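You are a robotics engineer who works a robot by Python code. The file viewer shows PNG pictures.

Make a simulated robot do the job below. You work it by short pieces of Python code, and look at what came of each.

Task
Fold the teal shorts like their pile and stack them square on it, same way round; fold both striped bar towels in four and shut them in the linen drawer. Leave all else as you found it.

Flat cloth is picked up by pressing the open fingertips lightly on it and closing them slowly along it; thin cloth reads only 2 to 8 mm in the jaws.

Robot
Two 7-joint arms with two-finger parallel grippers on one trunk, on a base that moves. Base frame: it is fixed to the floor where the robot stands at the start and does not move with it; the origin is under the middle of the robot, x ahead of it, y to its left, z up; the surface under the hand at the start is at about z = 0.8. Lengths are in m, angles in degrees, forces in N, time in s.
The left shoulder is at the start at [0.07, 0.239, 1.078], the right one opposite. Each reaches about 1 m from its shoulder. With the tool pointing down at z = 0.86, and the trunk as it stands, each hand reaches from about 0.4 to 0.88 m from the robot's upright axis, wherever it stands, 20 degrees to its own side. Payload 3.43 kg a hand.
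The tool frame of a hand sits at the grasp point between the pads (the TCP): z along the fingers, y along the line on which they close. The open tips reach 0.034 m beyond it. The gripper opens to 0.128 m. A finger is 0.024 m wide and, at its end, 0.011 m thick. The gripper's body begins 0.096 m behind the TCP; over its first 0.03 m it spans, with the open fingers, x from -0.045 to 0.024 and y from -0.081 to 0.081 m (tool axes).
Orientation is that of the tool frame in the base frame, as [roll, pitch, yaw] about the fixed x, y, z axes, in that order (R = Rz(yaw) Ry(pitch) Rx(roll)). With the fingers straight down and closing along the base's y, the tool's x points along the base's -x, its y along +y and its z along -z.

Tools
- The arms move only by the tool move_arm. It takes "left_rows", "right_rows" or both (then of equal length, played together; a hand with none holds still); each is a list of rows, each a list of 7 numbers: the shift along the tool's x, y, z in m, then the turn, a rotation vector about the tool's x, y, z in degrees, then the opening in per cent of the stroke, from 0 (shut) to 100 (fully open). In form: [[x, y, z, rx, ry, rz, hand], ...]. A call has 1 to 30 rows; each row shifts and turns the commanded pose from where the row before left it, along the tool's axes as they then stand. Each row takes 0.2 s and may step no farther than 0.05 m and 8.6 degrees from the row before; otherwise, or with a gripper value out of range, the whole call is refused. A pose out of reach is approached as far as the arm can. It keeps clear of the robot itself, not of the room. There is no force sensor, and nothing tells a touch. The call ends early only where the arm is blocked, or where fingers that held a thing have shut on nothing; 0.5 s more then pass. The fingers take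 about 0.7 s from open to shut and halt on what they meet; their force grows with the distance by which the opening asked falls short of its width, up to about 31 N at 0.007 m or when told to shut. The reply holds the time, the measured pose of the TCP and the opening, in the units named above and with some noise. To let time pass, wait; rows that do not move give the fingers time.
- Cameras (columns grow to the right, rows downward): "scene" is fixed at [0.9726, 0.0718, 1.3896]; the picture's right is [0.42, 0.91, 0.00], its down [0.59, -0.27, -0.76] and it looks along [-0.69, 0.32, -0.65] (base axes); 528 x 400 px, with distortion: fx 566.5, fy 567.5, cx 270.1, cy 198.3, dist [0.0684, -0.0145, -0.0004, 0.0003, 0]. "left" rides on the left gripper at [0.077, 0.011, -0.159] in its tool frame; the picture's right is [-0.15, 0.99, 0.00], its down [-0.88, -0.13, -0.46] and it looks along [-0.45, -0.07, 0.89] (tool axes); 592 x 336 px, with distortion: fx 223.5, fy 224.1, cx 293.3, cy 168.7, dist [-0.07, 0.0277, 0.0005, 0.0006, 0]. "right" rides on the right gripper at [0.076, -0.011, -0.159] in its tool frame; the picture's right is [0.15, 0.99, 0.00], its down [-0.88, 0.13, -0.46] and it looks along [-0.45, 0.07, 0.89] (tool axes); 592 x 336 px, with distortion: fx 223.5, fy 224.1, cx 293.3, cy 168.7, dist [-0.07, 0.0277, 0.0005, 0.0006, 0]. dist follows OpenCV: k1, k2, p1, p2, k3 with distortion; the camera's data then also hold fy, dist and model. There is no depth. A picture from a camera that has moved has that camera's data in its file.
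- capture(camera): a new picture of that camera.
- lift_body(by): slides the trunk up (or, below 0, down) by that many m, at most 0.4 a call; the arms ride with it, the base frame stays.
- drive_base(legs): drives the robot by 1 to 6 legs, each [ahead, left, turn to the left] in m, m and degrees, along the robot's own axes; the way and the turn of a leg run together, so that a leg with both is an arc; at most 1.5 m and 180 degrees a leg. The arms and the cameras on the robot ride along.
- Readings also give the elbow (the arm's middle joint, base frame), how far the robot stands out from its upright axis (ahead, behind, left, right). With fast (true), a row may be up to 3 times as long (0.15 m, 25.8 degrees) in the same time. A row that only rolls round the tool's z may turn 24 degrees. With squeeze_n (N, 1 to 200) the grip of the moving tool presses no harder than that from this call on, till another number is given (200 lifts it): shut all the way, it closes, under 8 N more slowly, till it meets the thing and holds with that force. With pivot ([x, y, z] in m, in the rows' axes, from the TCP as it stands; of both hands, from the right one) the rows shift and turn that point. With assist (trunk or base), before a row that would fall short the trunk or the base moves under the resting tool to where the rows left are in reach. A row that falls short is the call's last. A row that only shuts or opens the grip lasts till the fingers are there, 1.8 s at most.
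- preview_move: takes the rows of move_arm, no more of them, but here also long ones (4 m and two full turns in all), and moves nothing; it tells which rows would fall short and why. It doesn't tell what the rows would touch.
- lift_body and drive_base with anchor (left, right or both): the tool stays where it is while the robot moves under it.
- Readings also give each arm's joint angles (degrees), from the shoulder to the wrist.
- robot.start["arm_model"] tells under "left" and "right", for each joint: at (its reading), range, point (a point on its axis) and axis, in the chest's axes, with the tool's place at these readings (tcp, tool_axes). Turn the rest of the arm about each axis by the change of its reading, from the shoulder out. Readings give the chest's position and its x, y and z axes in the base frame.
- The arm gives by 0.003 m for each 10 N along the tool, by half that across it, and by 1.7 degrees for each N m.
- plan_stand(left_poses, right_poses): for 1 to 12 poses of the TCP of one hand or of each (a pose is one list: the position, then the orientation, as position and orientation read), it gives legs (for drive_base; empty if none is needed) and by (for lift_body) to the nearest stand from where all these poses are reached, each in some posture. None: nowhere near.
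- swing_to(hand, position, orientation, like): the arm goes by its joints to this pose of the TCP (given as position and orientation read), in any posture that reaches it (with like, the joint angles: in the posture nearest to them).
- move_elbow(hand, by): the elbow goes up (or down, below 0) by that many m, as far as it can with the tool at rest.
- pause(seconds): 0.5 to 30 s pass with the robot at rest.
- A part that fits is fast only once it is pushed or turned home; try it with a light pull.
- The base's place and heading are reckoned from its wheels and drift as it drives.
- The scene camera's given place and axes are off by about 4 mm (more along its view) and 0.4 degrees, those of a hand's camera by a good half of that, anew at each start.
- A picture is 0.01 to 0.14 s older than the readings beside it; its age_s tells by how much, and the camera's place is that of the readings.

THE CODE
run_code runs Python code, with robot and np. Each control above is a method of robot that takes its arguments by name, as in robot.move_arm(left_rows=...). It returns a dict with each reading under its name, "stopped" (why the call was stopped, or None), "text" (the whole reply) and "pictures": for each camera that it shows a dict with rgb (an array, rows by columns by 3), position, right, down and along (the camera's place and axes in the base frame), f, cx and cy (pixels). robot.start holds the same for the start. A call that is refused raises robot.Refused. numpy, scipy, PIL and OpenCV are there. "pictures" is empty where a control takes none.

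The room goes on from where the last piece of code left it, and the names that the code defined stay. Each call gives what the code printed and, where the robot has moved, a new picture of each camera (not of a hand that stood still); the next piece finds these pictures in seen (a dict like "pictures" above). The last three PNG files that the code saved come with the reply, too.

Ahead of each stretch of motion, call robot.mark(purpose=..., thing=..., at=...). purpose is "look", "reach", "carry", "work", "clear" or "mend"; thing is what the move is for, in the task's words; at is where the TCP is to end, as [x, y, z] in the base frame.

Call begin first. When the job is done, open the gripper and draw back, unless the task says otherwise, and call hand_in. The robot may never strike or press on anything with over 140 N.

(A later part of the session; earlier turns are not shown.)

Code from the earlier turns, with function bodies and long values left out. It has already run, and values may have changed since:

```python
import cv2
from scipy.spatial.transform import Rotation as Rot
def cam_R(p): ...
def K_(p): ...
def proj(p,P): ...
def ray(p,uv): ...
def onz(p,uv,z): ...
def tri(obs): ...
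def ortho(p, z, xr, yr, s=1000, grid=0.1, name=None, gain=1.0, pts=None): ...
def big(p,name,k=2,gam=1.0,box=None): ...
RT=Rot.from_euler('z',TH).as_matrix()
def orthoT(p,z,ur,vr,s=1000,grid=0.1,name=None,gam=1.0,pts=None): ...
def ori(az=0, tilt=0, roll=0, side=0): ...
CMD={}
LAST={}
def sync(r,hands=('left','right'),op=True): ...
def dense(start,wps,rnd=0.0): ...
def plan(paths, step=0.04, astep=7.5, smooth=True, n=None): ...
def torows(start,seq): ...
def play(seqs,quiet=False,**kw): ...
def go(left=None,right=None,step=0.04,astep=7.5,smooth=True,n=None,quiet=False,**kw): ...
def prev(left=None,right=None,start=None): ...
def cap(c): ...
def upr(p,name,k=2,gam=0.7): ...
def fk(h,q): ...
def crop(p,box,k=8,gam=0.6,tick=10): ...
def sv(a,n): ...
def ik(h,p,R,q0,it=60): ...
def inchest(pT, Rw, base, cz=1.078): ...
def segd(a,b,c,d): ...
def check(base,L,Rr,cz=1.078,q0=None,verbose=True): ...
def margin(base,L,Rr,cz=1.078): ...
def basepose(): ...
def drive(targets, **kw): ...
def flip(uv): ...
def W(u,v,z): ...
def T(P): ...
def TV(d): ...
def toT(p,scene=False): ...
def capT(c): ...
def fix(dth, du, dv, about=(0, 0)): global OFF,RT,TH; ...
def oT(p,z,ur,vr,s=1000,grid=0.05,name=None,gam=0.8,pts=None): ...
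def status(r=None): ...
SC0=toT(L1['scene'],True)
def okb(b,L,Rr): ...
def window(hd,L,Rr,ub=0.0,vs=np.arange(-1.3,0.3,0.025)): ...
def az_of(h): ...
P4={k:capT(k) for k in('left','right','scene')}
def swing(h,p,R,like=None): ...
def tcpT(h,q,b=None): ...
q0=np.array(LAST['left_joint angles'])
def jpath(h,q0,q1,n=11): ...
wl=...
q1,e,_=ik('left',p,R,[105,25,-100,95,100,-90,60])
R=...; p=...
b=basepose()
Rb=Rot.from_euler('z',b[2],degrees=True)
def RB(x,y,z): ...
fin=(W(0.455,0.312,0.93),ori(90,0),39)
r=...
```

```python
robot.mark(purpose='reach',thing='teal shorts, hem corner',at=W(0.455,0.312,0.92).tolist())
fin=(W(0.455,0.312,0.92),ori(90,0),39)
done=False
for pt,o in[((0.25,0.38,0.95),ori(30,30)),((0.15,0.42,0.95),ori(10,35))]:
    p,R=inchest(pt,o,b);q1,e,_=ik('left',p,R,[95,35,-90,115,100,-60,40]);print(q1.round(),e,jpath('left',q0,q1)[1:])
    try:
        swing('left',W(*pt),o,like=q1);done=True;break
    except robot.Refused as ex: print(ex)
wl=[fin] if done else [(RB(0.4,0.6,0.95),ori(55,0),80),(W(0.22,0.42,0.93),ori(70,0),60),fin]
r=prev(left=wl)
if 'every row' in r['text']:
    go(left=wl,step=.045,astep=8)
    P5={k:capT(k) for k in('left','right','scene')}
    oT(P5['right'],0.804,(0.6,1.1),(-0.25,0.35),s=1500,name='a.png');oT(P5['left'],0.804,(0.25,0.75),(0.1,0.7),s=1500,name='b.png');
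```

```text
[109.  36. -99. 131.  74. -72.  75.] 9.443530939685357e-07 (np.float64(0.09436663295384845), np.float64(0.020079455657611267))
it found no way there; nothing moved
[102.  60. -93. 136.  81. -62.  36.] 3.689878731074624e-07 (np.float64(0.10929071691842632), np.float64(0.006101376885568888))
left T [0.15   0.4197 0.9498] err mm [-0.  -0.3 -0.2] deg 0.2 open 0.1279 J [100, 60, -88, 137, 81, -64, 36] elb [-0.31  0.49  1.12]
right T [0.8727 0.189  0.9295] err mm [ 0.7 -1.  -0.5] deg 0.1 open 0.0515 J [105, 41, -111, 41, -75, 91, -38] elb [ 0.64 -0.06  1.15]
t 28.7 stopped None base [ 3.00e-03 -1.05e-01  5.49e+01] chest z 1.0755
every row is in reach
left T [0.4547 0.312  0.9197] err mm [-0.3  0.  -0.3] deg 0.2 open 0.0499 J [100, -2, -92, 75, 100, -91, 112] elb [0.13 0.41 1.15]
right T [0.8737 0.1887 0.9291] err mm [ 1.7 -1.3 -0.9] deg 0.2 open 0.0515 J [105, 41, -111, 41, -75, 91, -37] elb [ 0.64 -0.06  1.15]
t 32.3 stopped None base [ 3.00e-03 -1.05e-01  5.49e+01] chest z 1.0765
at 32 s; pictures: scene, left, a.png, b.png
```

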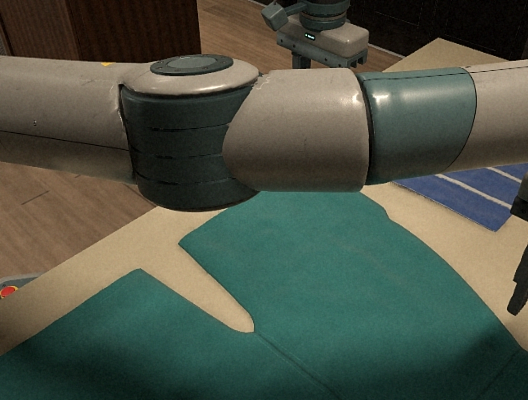

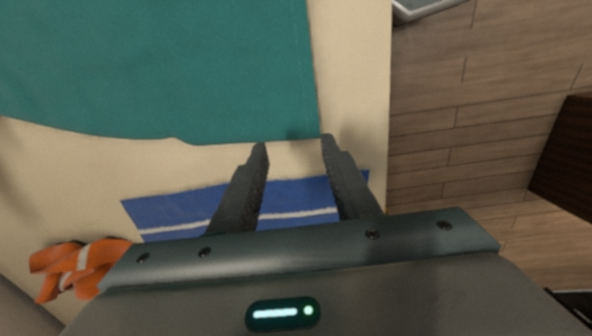

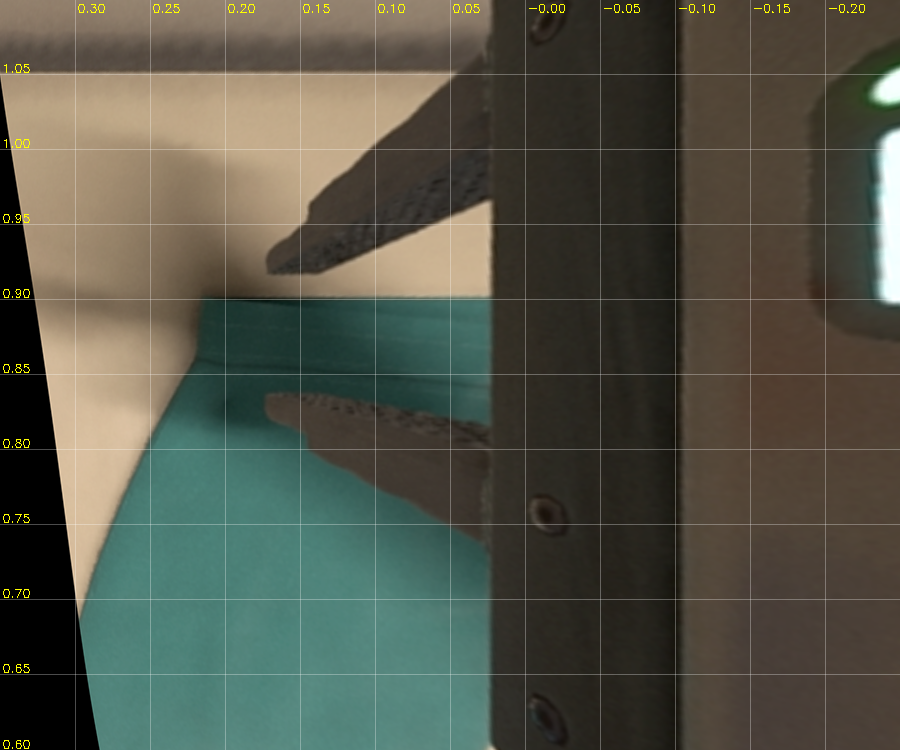

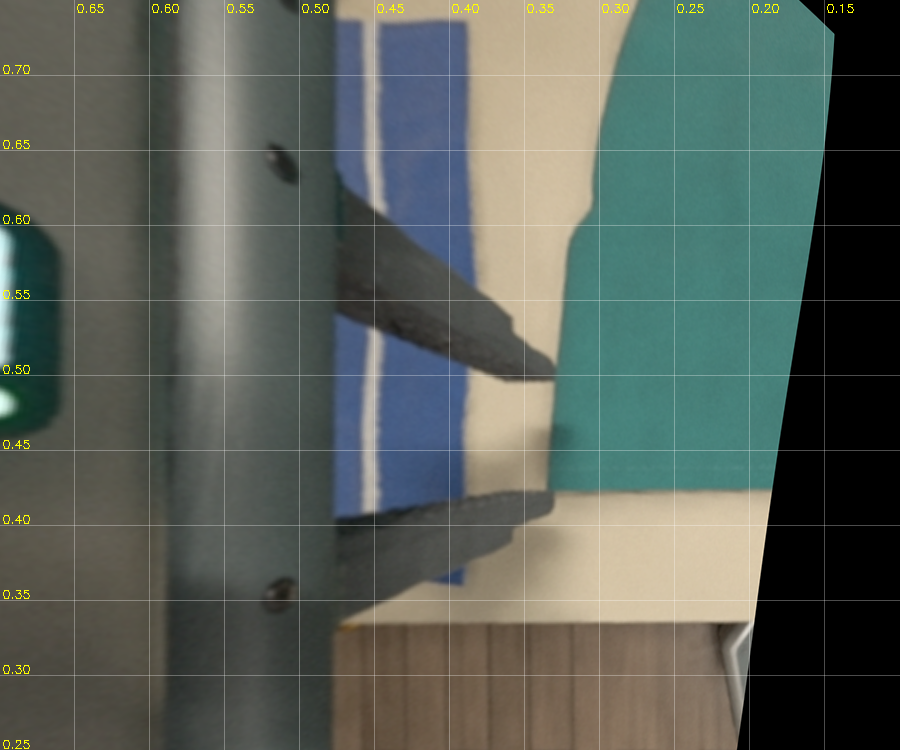

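```python
def corner(p,uv,win=4):
    g=cv2.cvtColor(p['rgb'],cv2.COLOR_RGB2GRAY).astype(np.float32)
    c=cv2.cornerSubPix(np.ascontiguousarray(p['rgb'][...,0]).astype(np.float32),np.array([[uv]],np.float32),(win,win),(-1,-1),(3,40,0.01));return c[0,0]
for n,obs in[('waist',[(P5['right'],(317,103)),(P4['right'],(99,47))]),('band',[(P5['right'],(288,96)),(P4['right'],(115,43.5))]),
  ('towel fr',[(P5['left'],(121,200)),(P4['right'],(203.5,100.5)),(SC0,(496,231))]),('towel nr',[(P5['left'],(369,169.5)),(P4['right'],(355.5,60)),(SC0,(301.5,131))]),
  ('hem',[(P5['left'],(320,138)),(P4['right'],(322.5,40)),(SC0,(305.5,156))]),('crotch',[(P5['right'],(108,207)),(SC0,(254,332))])]:
    X,e=tri(obs);print(n,X.round(4),np.round(e,4), tri(obs[:2])[0].round(4))
print('front edge L',onz(P5['left'],[(392,10),(388.5,150)],0.8).round(4),'R',onz(P4['right'],[(363.5,5),(371,125)],0.8).round(4))
sv(crop(P5['right'],(220,60,380,220),6,0.55),'a.png')
```

```text
waist [0.8984 0.213  0.8187] [0.0058 0.0058] [0.8984 0.213  0.8187]
band [0.8627 0.216  0.8131] [0.0049 0.0049] [0.8627 0.216  0.8131]
towel fr [0.744  0.3909 0.7952] [0.0031 0.0034 0.001 ] [0.7409 0.3892 0.7986]
towel nr [0.3584 0.3904 0.8011] [0.0026 0.0019 0.001 ] [0.361  0.3859 0.8132]
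hem [0.4221 0.3309 0.807 ] [0.0039 0.0016 0.0026] [0.4244 0.3254 0.8327]
crotch [0.6051 0.0094 0.805 ] [0.0102 0.0102] [0.6051 0.0094 0.805 ]
front edge L [[0.3332 0.2059 0.8   ]
 [0.3316 0.3678 0.8   ]] R [[0.331  0.289  0.8   ]
 [0.3343 0.5628 0.8   ]]
at 32 s; pictures: a.png
```

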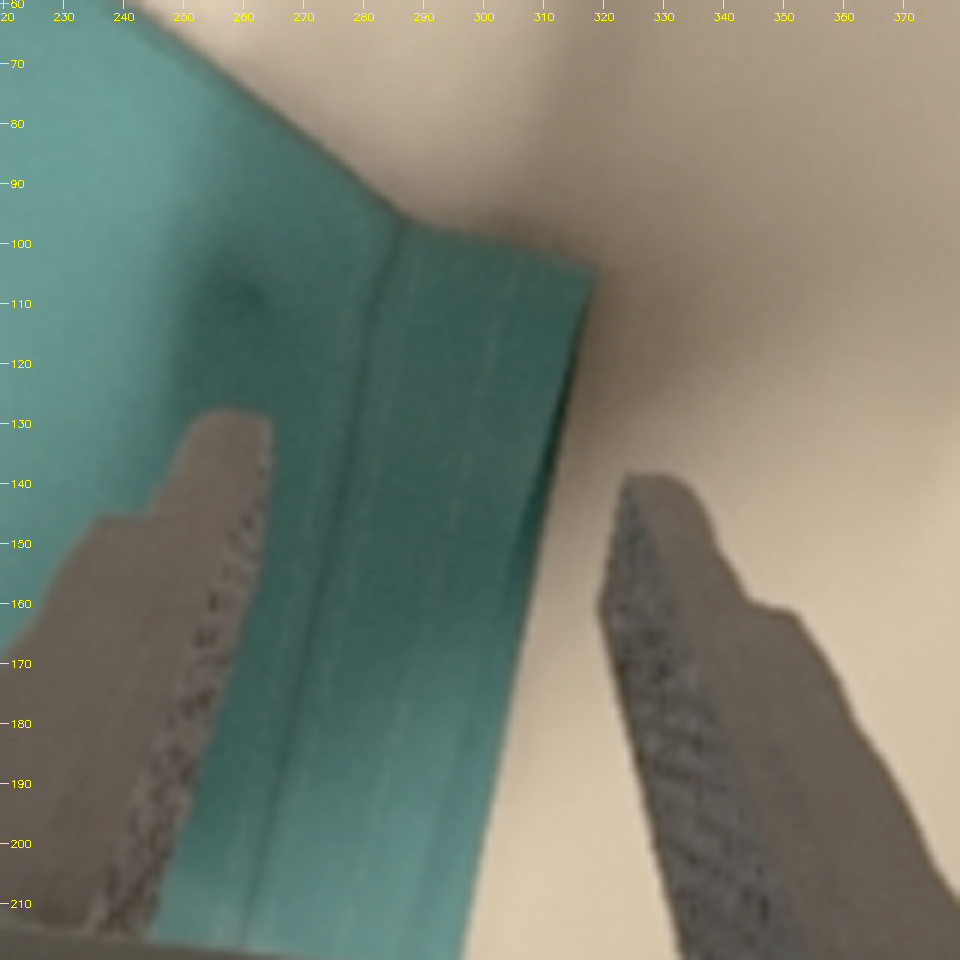

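```python
robot.mark(purpose='reach',thing='teal shorts, left edge',at=W(0.862,0.195,0.836).tolist())
oL,oR=ori(90,0),ori(-90,0)
s=plan({'left':[(W(0.462,0.316,0.848),oL,39)],'right':[(W(0.862,0.196,0.848),oR,39)]},step=0.03)
for z in(0.841,0.837):
    s['left'].append((W(0.462,0.316,z),oL,39));s['right'].append((W(0.862,0.196,z),oR,39))
r=play(s)
```

```text
left T [0.4618 0.3165 0.8373] err mm [-0.2  0.5  0.3] deg 0.2 open 0.0499 J [94, -3, -96, 74, 95, -85, 112] elb [0.13 0.41 1.1 ]
right T [0.8638 0.1949 0.8375] err mm [ 1.8 -1.1  0.5] deg 0.1 open 0.0484 J [98, 43, -110, 47, -76, 83, -33] elb [ 0.65 -0.07  1.11]
t 34.3 stopped None base [ 3.00e-03 -1.05e-01  5.49e+01] chest z 1.0766
at 34 s; pictures: scene, right, left
```

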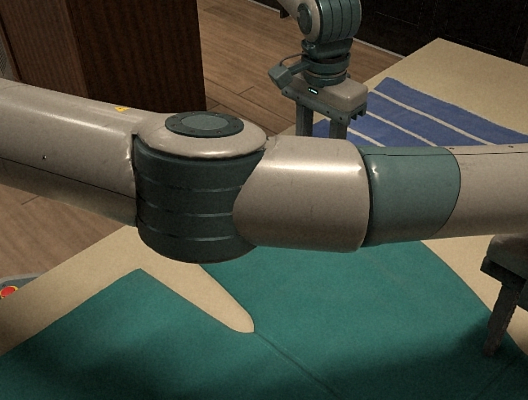

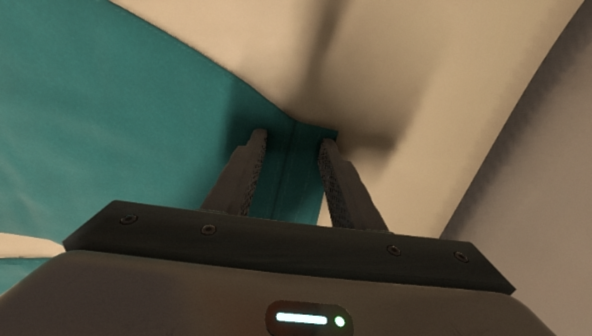

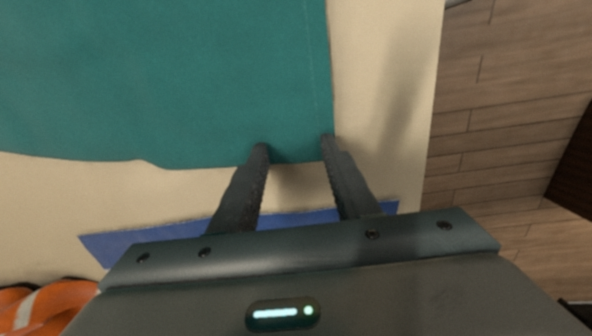

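```python
r=play({'left':[(W(0.462,0.316,0.8345),oL,39)],'right':[(W(0.862,0.196,0.8345),oR,39)]})
```

```text
left T [0.4617 0.3164 0.8367] err mm [-0.3  0.4  2.2] deg 0.2 open 0.0499 J [94, -3, -96, 74, 95, -85, 112] elb [0.13 0.41 1.1 ]
right T [0.8638 0.1949 0.8372] err mm [ 1.8 -1.1  2.7] deg 0.2 open 0.0488 J [98, 43, -110, 47, -76, 83, -33] elb [ 0.65 -0.07  1.11]
t 34.8 stopped None base [ 3.00e-03 -1.05e-01  5.49e+01] chest z 1.0767
at 35 s; pictures: scene
```

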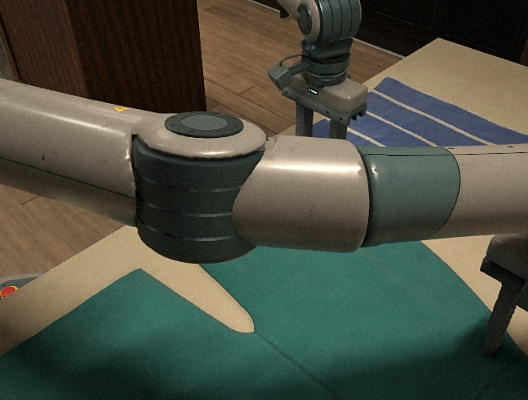

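```python
robot.mark(purpose='work',thing='teal shorts, fold leg on leg',at=W(0.84,0.175,0.88).tolist())
ops=[33,27,21,15,9,0,0]
s={'left':[],'right':[]}
for o in ops:
    sh=min(0.021,(39-o)*0.00128/2)
    s['left'].append((W(0.462+sh,0.316,0.835),oL,o));s['right'].append((W(0.862-sh,0.196,0.8355),oR,o))
r=play(s)
r=go(left=[(W(0.483,0.305,0.885),ori(90,3),0)],right=[(W(0.841,0.187,0.875),ori(-90,-5),0)],step=0.02)
```

```text
left T [0.4814 0.3161 0.8375] err mm [-1.6  0.1  2.5] deg 0.3 open 0.0086 J [93, -6, -96, 68, 95, -86, 109] elb [0.15 0.39 1.1 ]
right T [0.8429 0.1951 0.8373] err mm [ 1.9 -0.9  1.8] deg 0.2 open 0.0105 J [99, 45, -110, 54, -77, 82, -28] elb [ 0.65 -0.09  1.11]
t 36.5 stopped None base [ 3.00e-03 -1.05e-01  5.49e+01] chest z 1.0766
left T [0.4826 0.3051 0.8851] err mm [-0.4  0.1  0.1] deg 0.2 open 0.0039 J [97, -6, -94, 70, 95, -89, 112] elb [0.15 0.39 1.13]
right T [0.8412 0.1868 0.8743] err mm [ 0.2 -0.2 -0.7] deg 0.2 open 0.0105 J [102, 50, -108, 60, -77, 81, -27] elb [ 0.66 -0.12  1.13]
t 38.8 stopped None base [ 3.00e-03 -1.05e-01  5.49e+01] chest z 1.0766
at 39 s; pictures: scene, right, left
```

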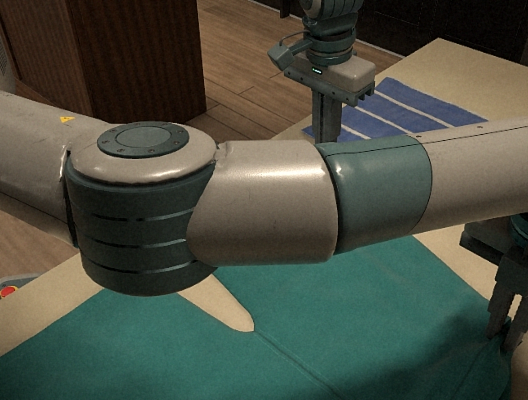

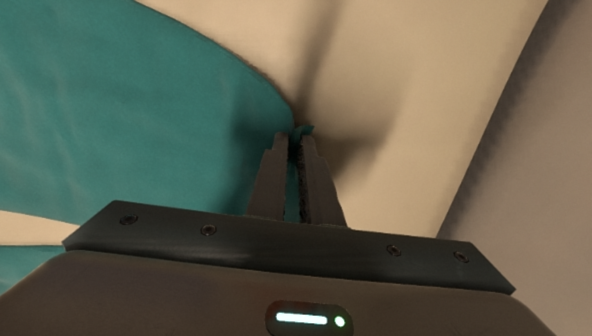

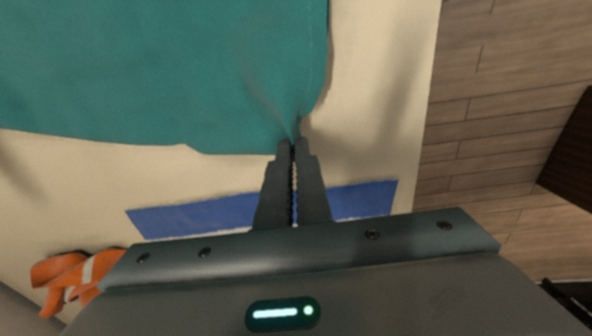

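```python
def tip(u,v,z,o,op=0,d=0.034): return (W(u,v,z)-o.apply([0,0,d]),o,op)
def shiftw(w,dv,du=0): return (w[0]+RT@np.array([du,dv,0]),w[1],w[2])
liftL=[tip(0.484,0.27,0.94,ori(90,6)),tip(0.485,0.215,1.005,ori(90,8)),tip(0.486,0.15,1.055,ori(90,10))]
liftR=[tip(0.840,0.165,0.885,ori(-90,-12)),tip(0.839,0.135,0.92,ori(-90,-19)),tip(0.838,0.10,0.945,ori(-90,-25))]
D1,D2=0.19,0.24
endL=[tip(0.486,-0.13,1.01,ori(90,10)),tip(0.484,-0.22,0.93,ori(90,10)),tip(0.483,-0.285,0.83,ori(90,10))]
endR=[tip(0.838,-0.115,0.915,ori(-90,-27)),tip(0.84,-0.145,0.875,ori(-90,-29)),tip(0.841,-0.17,0.825,ori(-90,-30))]
prev(left=liftL,right=liftR)
prev(left=liftL+[shiftw(liftL[-1],D2)]+[shiftw(w,D1+D2) for w in endL],right=liftR+[shiftw(liftR[-1],D2)]+[shiftw(w,D1+D2) for w in endR])
```

```text
every row is in reach
every row is in reach
at 39 s; pictures: scene
```

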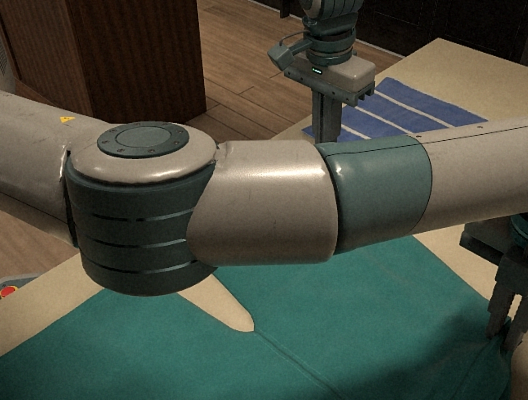

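```python
robot.mark(purpose='work',thing='teal shorts, fold leg on leg',at=liftR[-1][0].tolist())
r=go(left=liftL,right=liftR,step=0.025)
```

```text
left T [0.4861 0.145  1.0881] err mm [ 0.1  0.9 -0.4] deg 0.2 open 0.0039 J [120, -20, -86, 65, 110, -100, 122] elb [0.18 0.26 1.28]
right T [0.8383 0.0857 0.9752] err mm [ 0.3  0.  -0.6] deg 0.3 open 0.0105 J [113, 72, -103, 80, -73, 78, -29] elb [ 0.65 -0.29  1.13]
t 41.8 stopped None base [ 3.00e-03 -1.05e-01  5.49e+01] chest z 1.0767
at 42 s; pictures: scene, right, left
```

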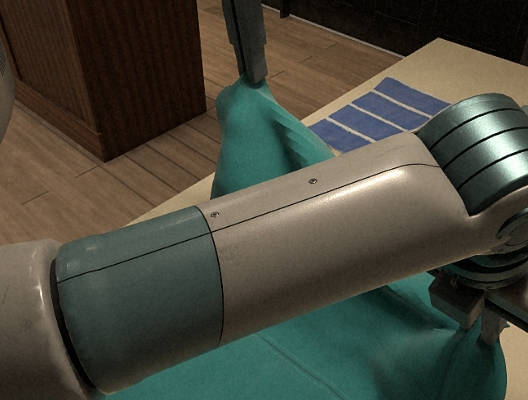

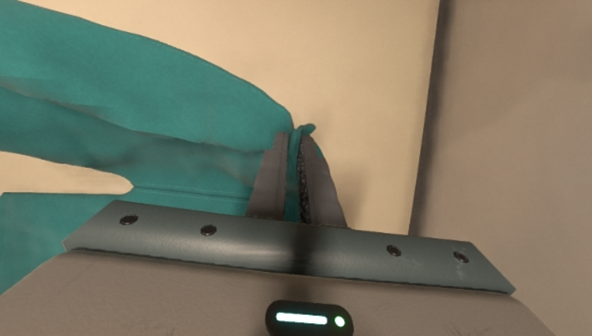

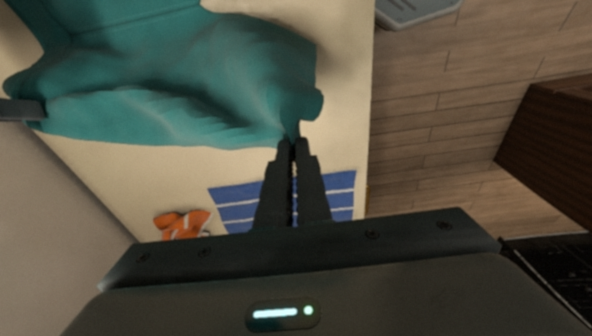

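```python
robot.mark(purpose='work',thing='teal shorts, fold leg on leg',at=(liftR[-1][0]+RT@np.array([0,-D1,0])).tolist())
b=basepose()
r=drive([(b[0],b[1]-D1,b[2])])
P6={k:capT(k) for k in('left','right','scene')}
b=basepose()
r=drive([(b[0],b[1]-D2,b[2])],anchor='both')
P7={k:capT(k) for k in('left','right','scene')}
big(P7['left'],'a.png',2,.7);big(P7['right'],'b.png',2,.7)
```

```text
left T [ 0.4872 -0.0484  1.0882] err mm [0. 0. 0.] deg 0.0 open 0.0039 J [120, -20, -86, 65, 110, -100, 122] elb [0.19 0.07 1.28]
right T [ 0.8394 -0.1084  0.9753] err mm [0. 0. 0.] deg 0.0 open 0.0105 J [113, 72, -103, 80, -73, 78, -28] elb [ 0.65 -0.49  1.13]
t 44.1 stopped None base [-3.00e-03 -2.96e-01  5.43e+01] chest z 1.0767
base T [-3.00e-03 -2.96e-01  5.43e+01]
left T [ 0.4906 -0.0491  1.088 ] err mm [0. 0. 0.] deg 0.0 open 0.0039 J [114, -10, -91, 49, 101, -102, 94] elb [ 0.15 -0.09  1.25]
right T [ 0.8426 -0.1114  0.9749] err mm [0. 0. 0.] deg 0.0 open 0.0105 J [104, 40, -101, 45, -68, 74, -31] elb [ 0.64 -0.49  1.15]
t 49.7 stopped None base [ 5.00e-03 -5.36e-01  5.43e+01] chest z 1.0769
base T [ 5.00e-03 -5.36e-01  5.43e+01]
at 50 s; pictures: scene, right, left, a.png, b.png
```

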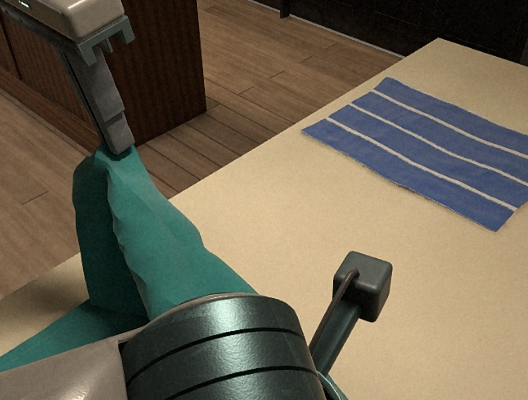

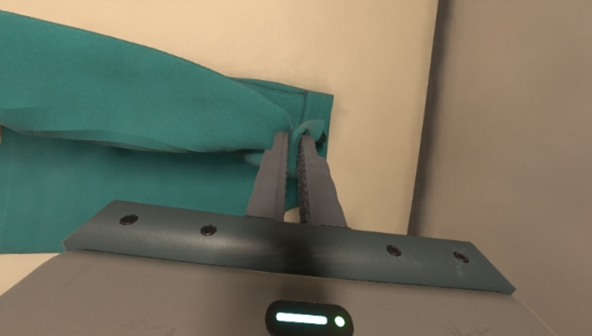

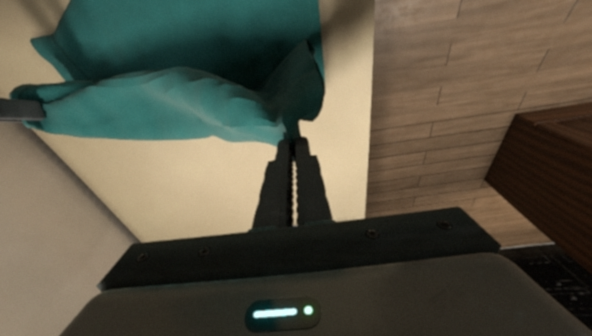

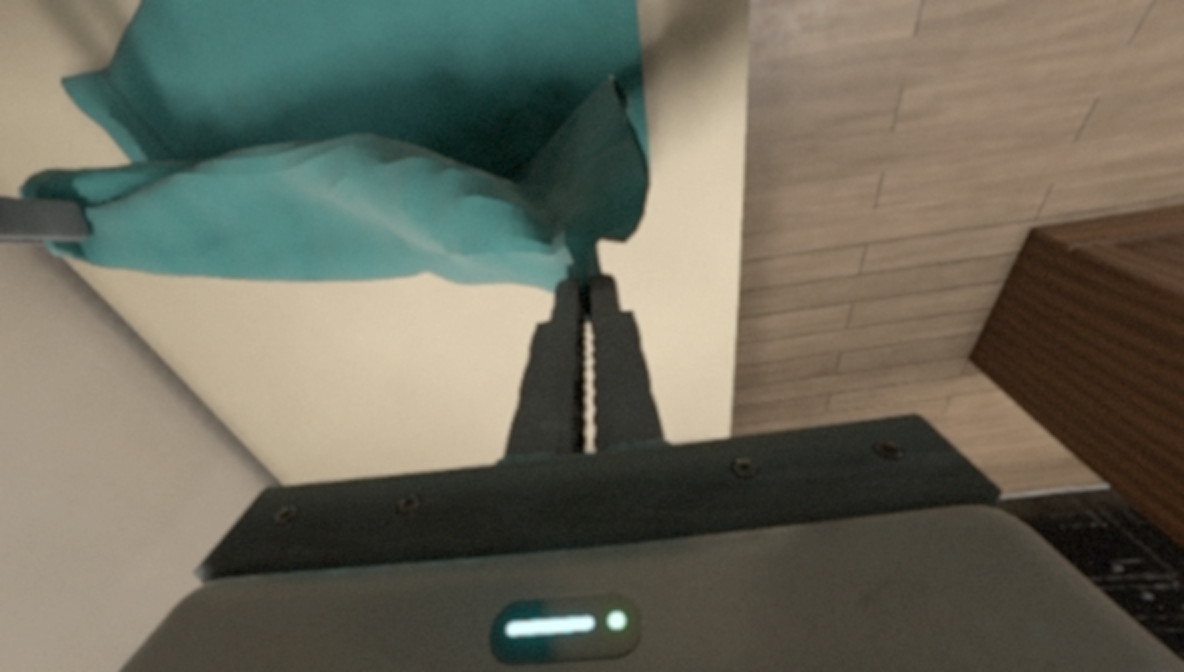

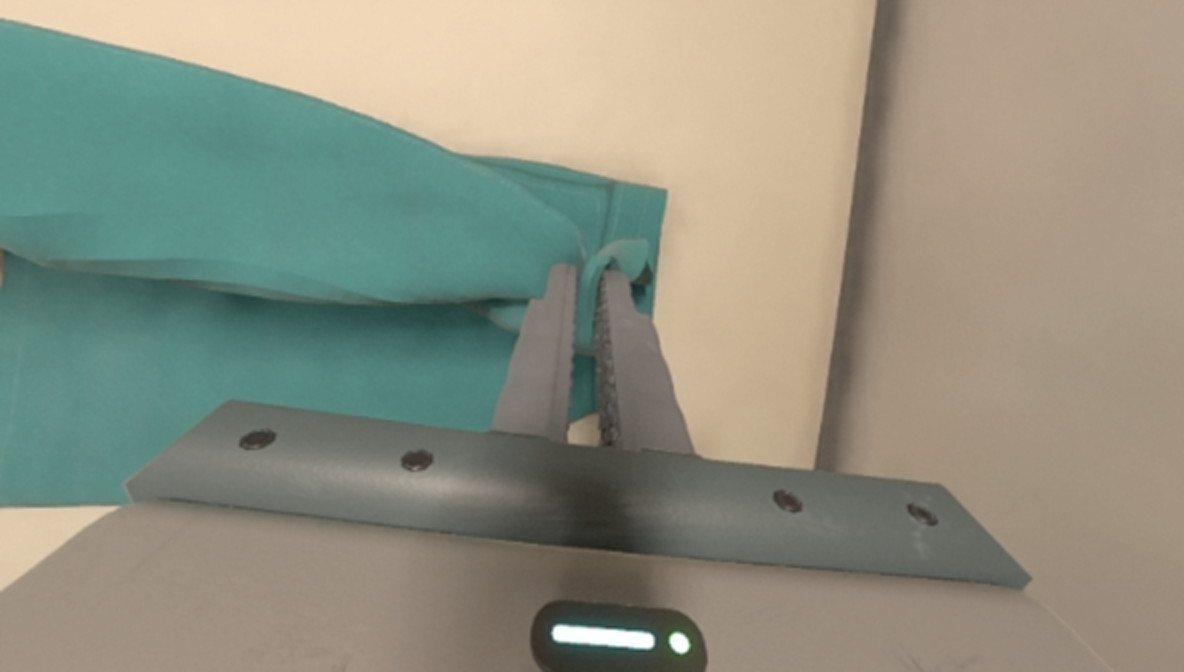

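```python
oT(P7['right'],0.804,(0.35,1.1),(-0.4,0.25),s=1300,name='a.png');oT(P7['left'],0.804,(0.25,1.1),(-0.4,0.3),s=1200,name='b.png');big(P7['scene'],'c.png',2,.7)
```

```text
at 50 s; pictures: a.png, b.png, c.png
```

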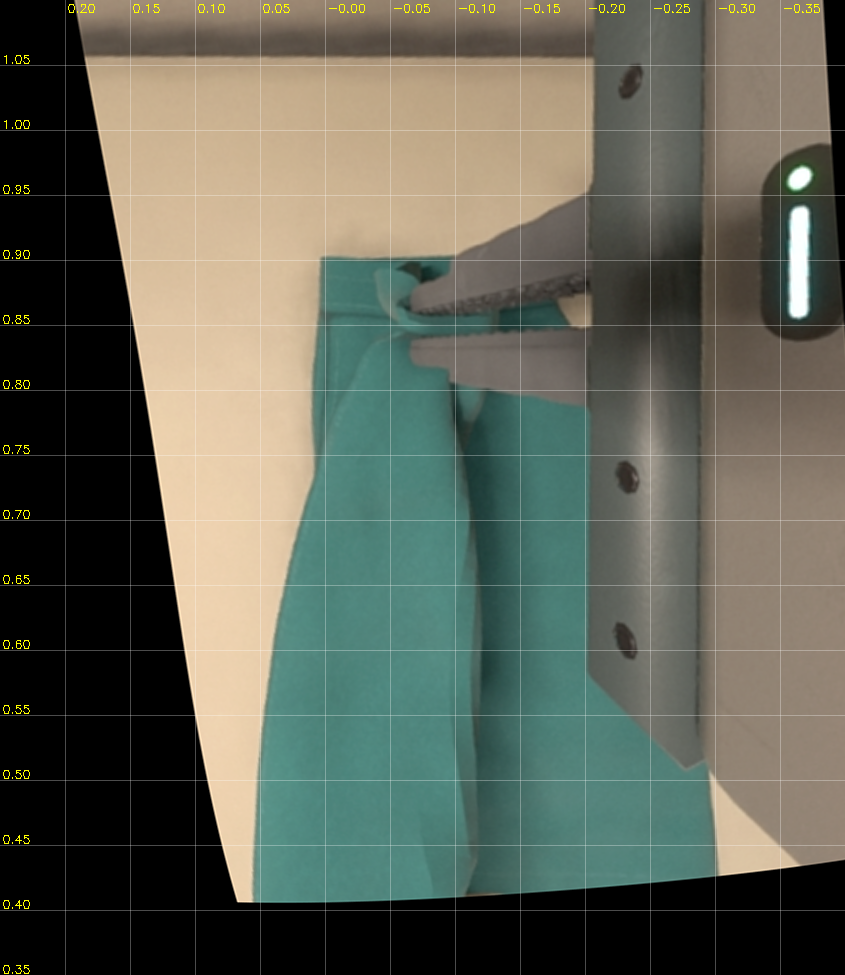

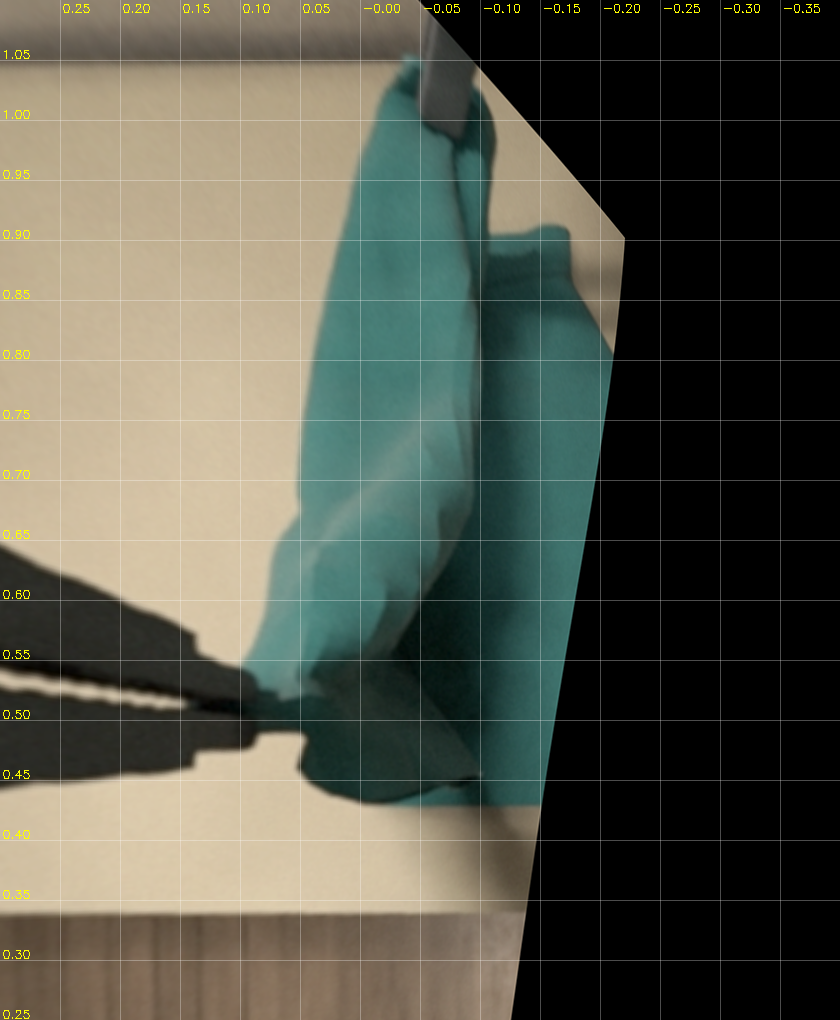

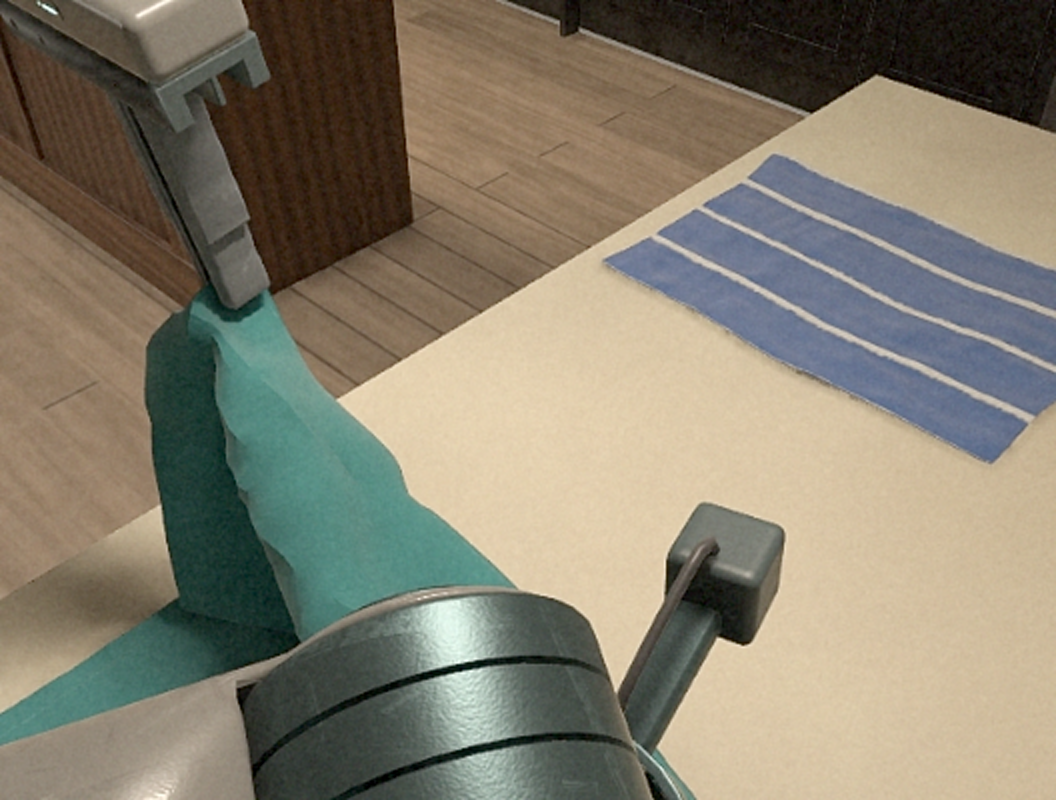

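```python
def tipcorners(h,op=None):
    p=np.array(LAST[h+'_position']);R=Rot.from_euler('xyz',LAST[h+'_orientation'],degrees=True);o=LAST[h+'_opening']/2
    return np.array([T(p+R.apply([x,s*y,0.034])) for s in(-1,1) for y in(o,o+0.011) for x in(-0.012,0.012)])
def overlay(p,P,box,k=8,name='a.png',gam=.7):
    a=crop(p,box,k,gam)
    for u,v in proj(p,P): cv2.circle(a,(int((u-box[0]+.5)*k),int((v-box[1]+.5)*k)),3,(255,0,0),-1)
    sv(a,name)
fix(0,-0.004,-0.012)
for k in('left','right'): P7[k]['position']=P7[k]['position']+[-0.004,-0.012,0]
overlay(P7['scene'],tipcorners('left'),(70,100,170,190))
overlay(P7['left'],tipcorners('left'),(250,100,340,180),name='b.png')
overlay(P7['right'],tipcorners('right'),(250,100,340,180),name='c.png')
print(tri([(P7['left'],(306,38)),(P7['scene'],(90,300))]))
```

```text
(array([ 0.45125916, -0.1168064 ,  0.83613935]), [0.00025601923269262316, 0.00025601923269260587])
at 50 s; pictures: a.png, b.png, c.png
```

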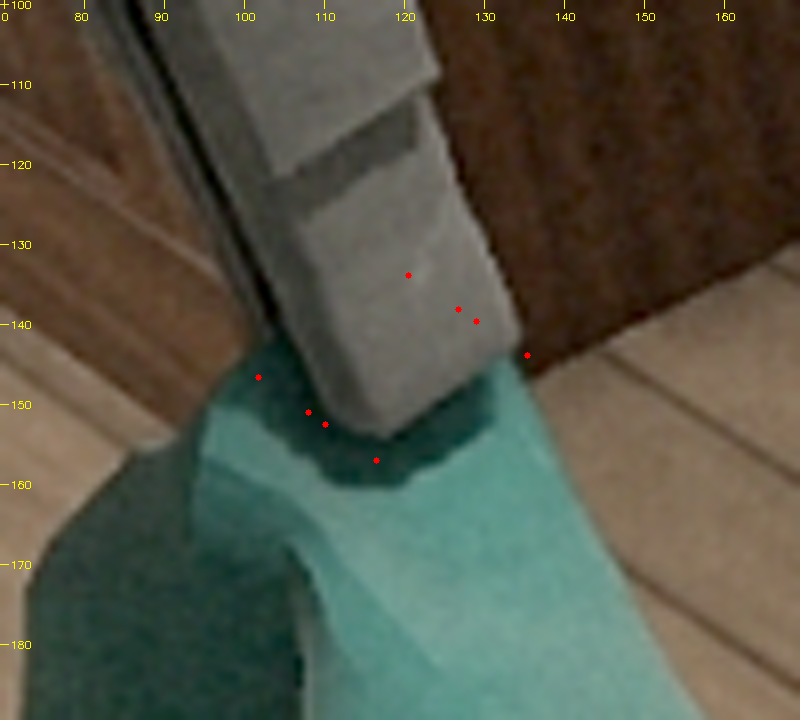

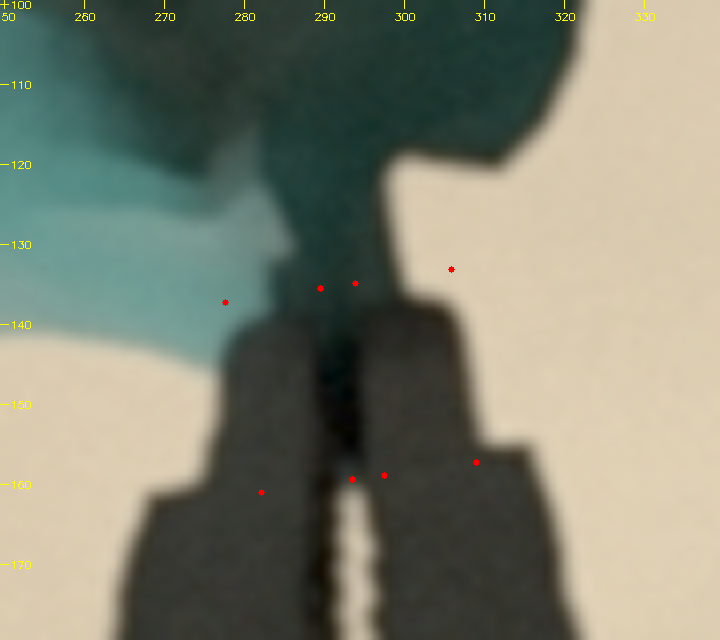

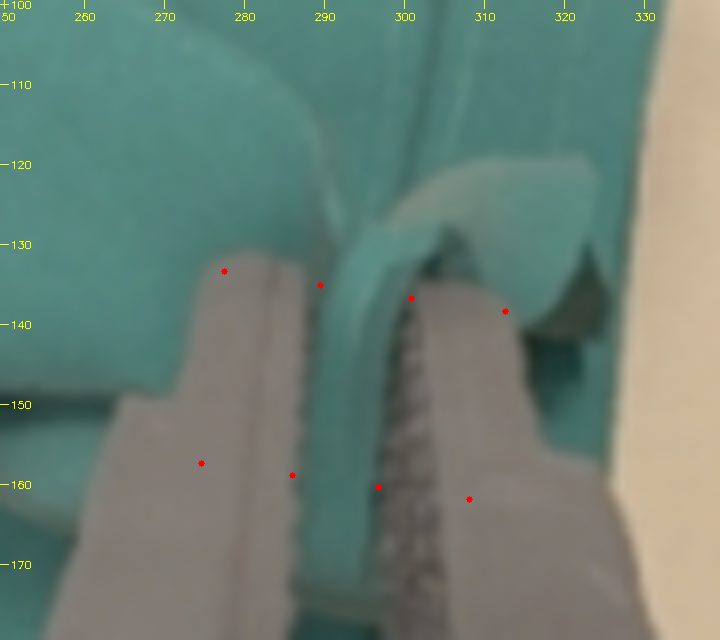

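```python
def tipT(h): return T(CMD[h][0]+CMD[h][1].apply([0,0,0.034]))
print(tipT('left'),tipT('right'))
wl=[tip(0.483,0.02,1.045,ori(90,10))];wr=[tip(0.838,-0.055,0.955,ori(-90,-25))]
r=prev(left=wl,right=wr)
if 'every row' in r['text']:
    robot.mark(purpose='work',thing='teal shorts, fold leg on leg',at=wl[-1][0].tolist())
    go(left=wl,right=wr,step=0.02)
    P8={k:capT(k) for k in('left','right','scene')}
    big(P8['left'],'a.png',2,.6);big(P8['scene'],'b.png',2,.7)
```

```text
[ 0.4866058  -0.05514667  1.05451654] [ 0.83868915 -0.10906738  0.94408554]
every row is in reach
left T [0.4832 0.0137 1.0786] err mm [ 0.2 -0.4  0.1] deg 0.3 open 0.0039 J [112, -10, -92, 37, 97, -102, 82] elb [ 0.16 -0.09  1.23]
right T [ 0.84   -0.0673  0.9863] err mm [2.  2.1 0.5] deg 0.4 open 0.0105 J [102, 22, -110, 14, -55, 80, -46] elb [ 0.58 -0.38  1.15]
t 52.4 stopped None base [ 1.00e-03 -5.48e-01  5.43e+01] chest z 1.0756
at 53 s; pictures: scene, right, left, a.png, b.png
```

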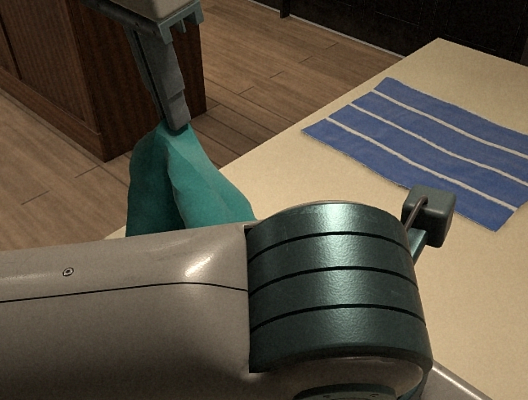

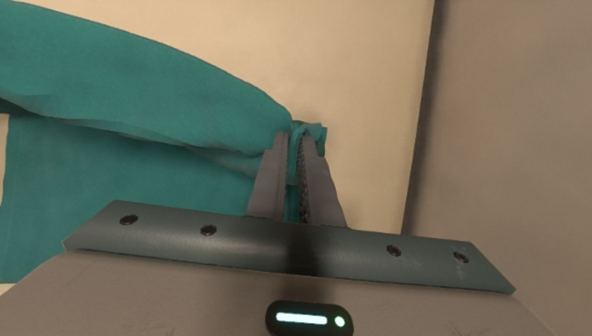

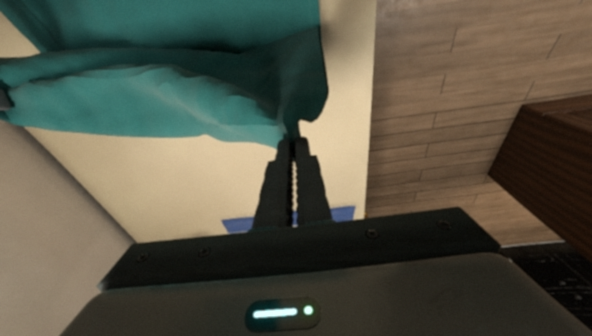

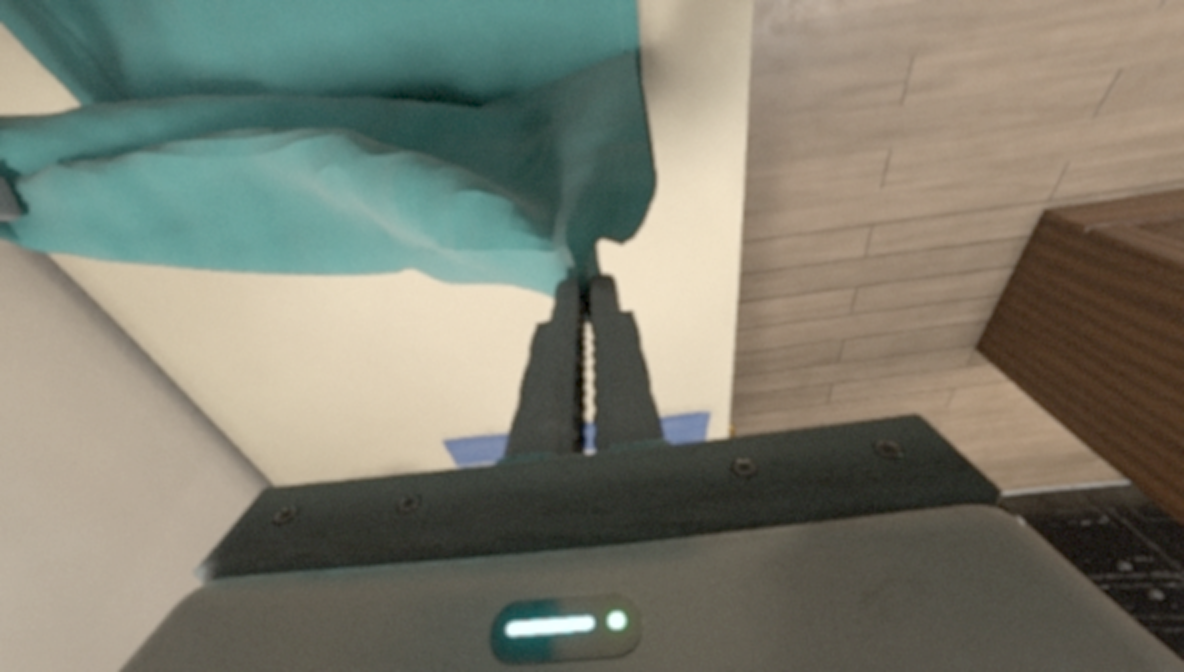

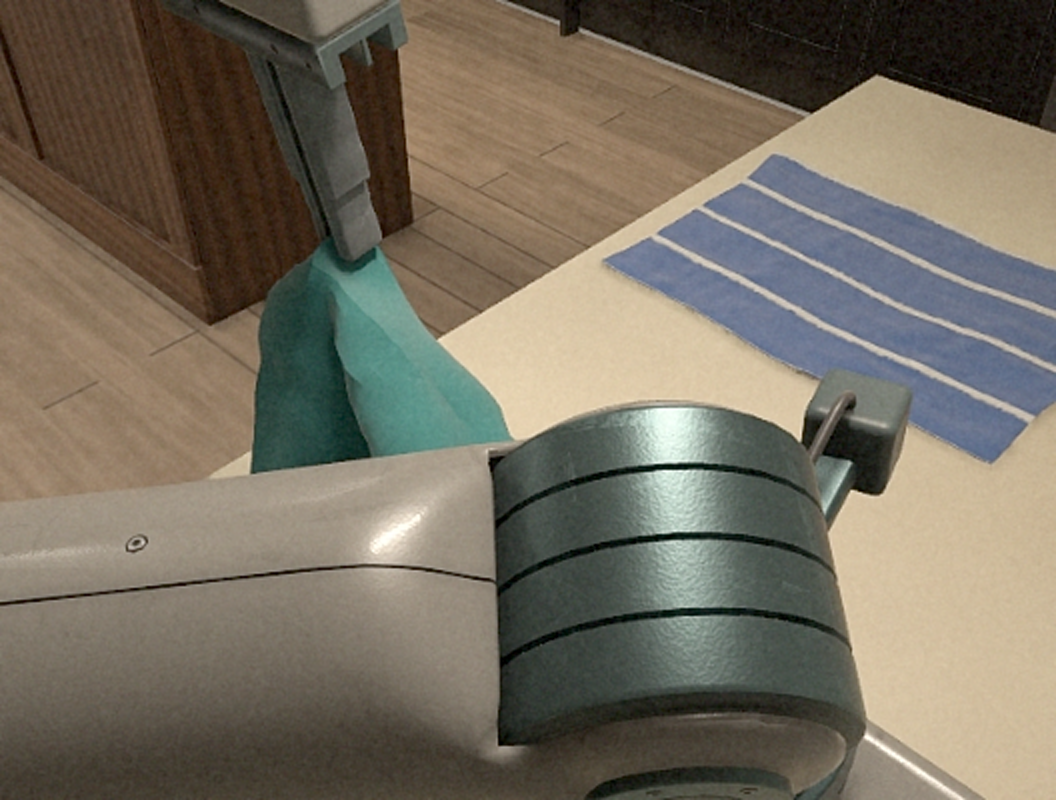

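```python
for z in(0.805,0.82,0.835): print(z,onz(P8['left'],[(317.5,27),(240,52),(150,48)],z).round(3).tolist())
sv(crop(P8['left'],(200,0,380,150),6,.5),'a.png')
```

```text
0.805 [[0.428, -0.052, 0.805], [0.562, -0.035, 0.805], [0.71, -0.067, 0.805]]
0.82 [[0.43, -0.054, 0.82], [0.558, -0.037, 0.82], [0.701, -0.068, 0.82]]
0.835 [[0.431, -0.055, 0.835], [0.555, -0.039, 0.835], [0.693, -0.068, 0.835]]
at 53 s; pictures: a.png
```

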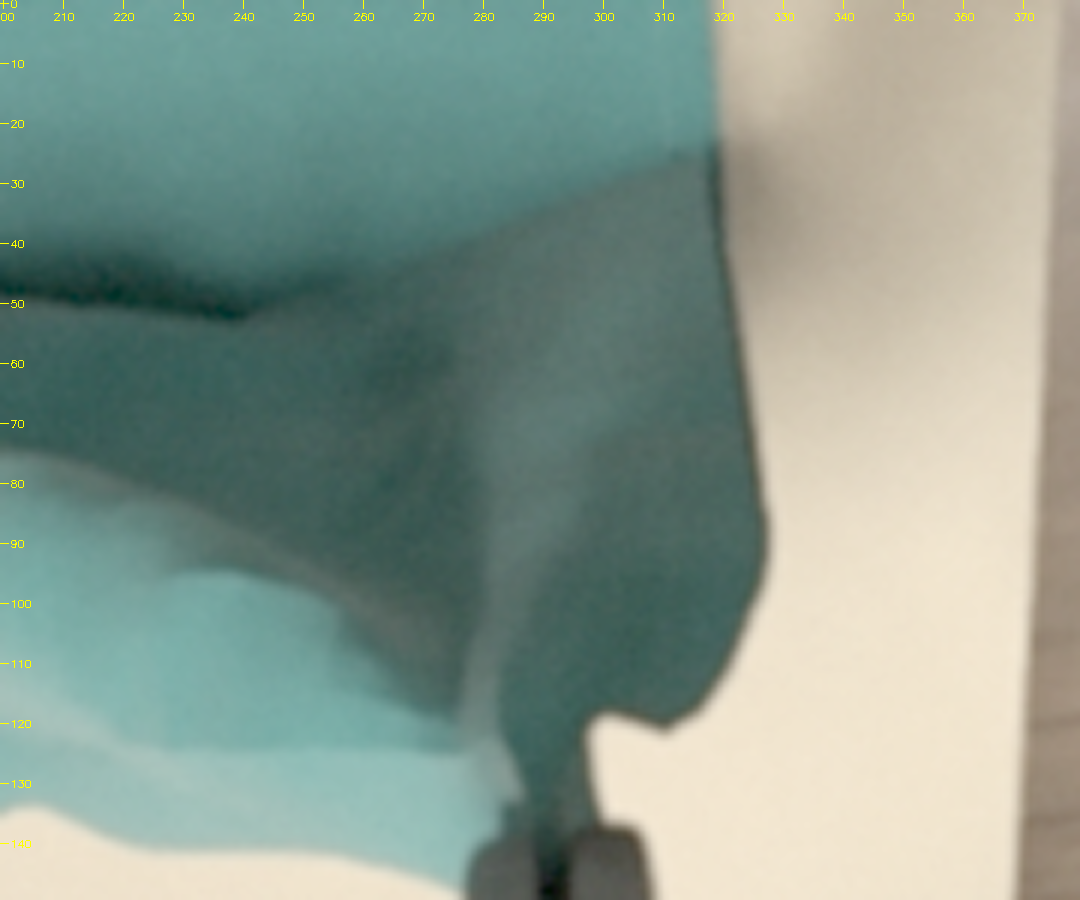

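```python
wl=[tip(0.483,v,z,ori(90,10)) for v,z in[(0.015,1.027),(-0.06,1.028),(-0.13,1.005),(-0.20,0.945),(-0.255,0.88)]]
wr=[tip(0.839,v,z,ori(-90,-t)) for v,z,t in[(-0.06,0.95,25),(-0.085,0.94,26),(-0.115,0.915,28),(-0.14,0.885,30),(-0.158,0.855,32)]]
r=prev(left=wl+[tip(0.483,-0.29,0.83,ori(90,10))],right=wr+[tip(0.839,-0.175,0.825,ori(-90,-35))])
if 'every row' in r['text']:
    robot.mark(purpose='work',thing='teal shorts, fold leg on leg',at=wl[-1][0].tolist())
    go(left=wl,right=wr,step=0.02)
    P9={k:capT(k) for k in('left','right','scene')}
    big(P9['left'],'a.png',2,.6);big(P9['scene'],'b.png',2,.7);big(P9['right'],'c.png',2,.6)
```

```text
every row is in reach
left T [ 0.4827 -0.262   0.9135] err mm [-0.3 -1.1  0. ] deg 0.2 open 0.0039 J [104, -16, -94, 78, 96, -92, 129] elb [ 0.2  -0.12  1.17]
right T [ 0.8387 -0.1763  0.8834] err mm [-0.3 -0.3 -0.4] deg 0.2 open 0.0105 J [101, 53, -108, 64, -64, 56, -32] elb [ 0.66 -0.59  1.12]
t 58.6 stopped None base [ 1.00e-03 -5.48e-01  5.43e+01] chest z 1.0754
at 59 s; pictures: scene, right, left, a.png, b.png, c.png
```

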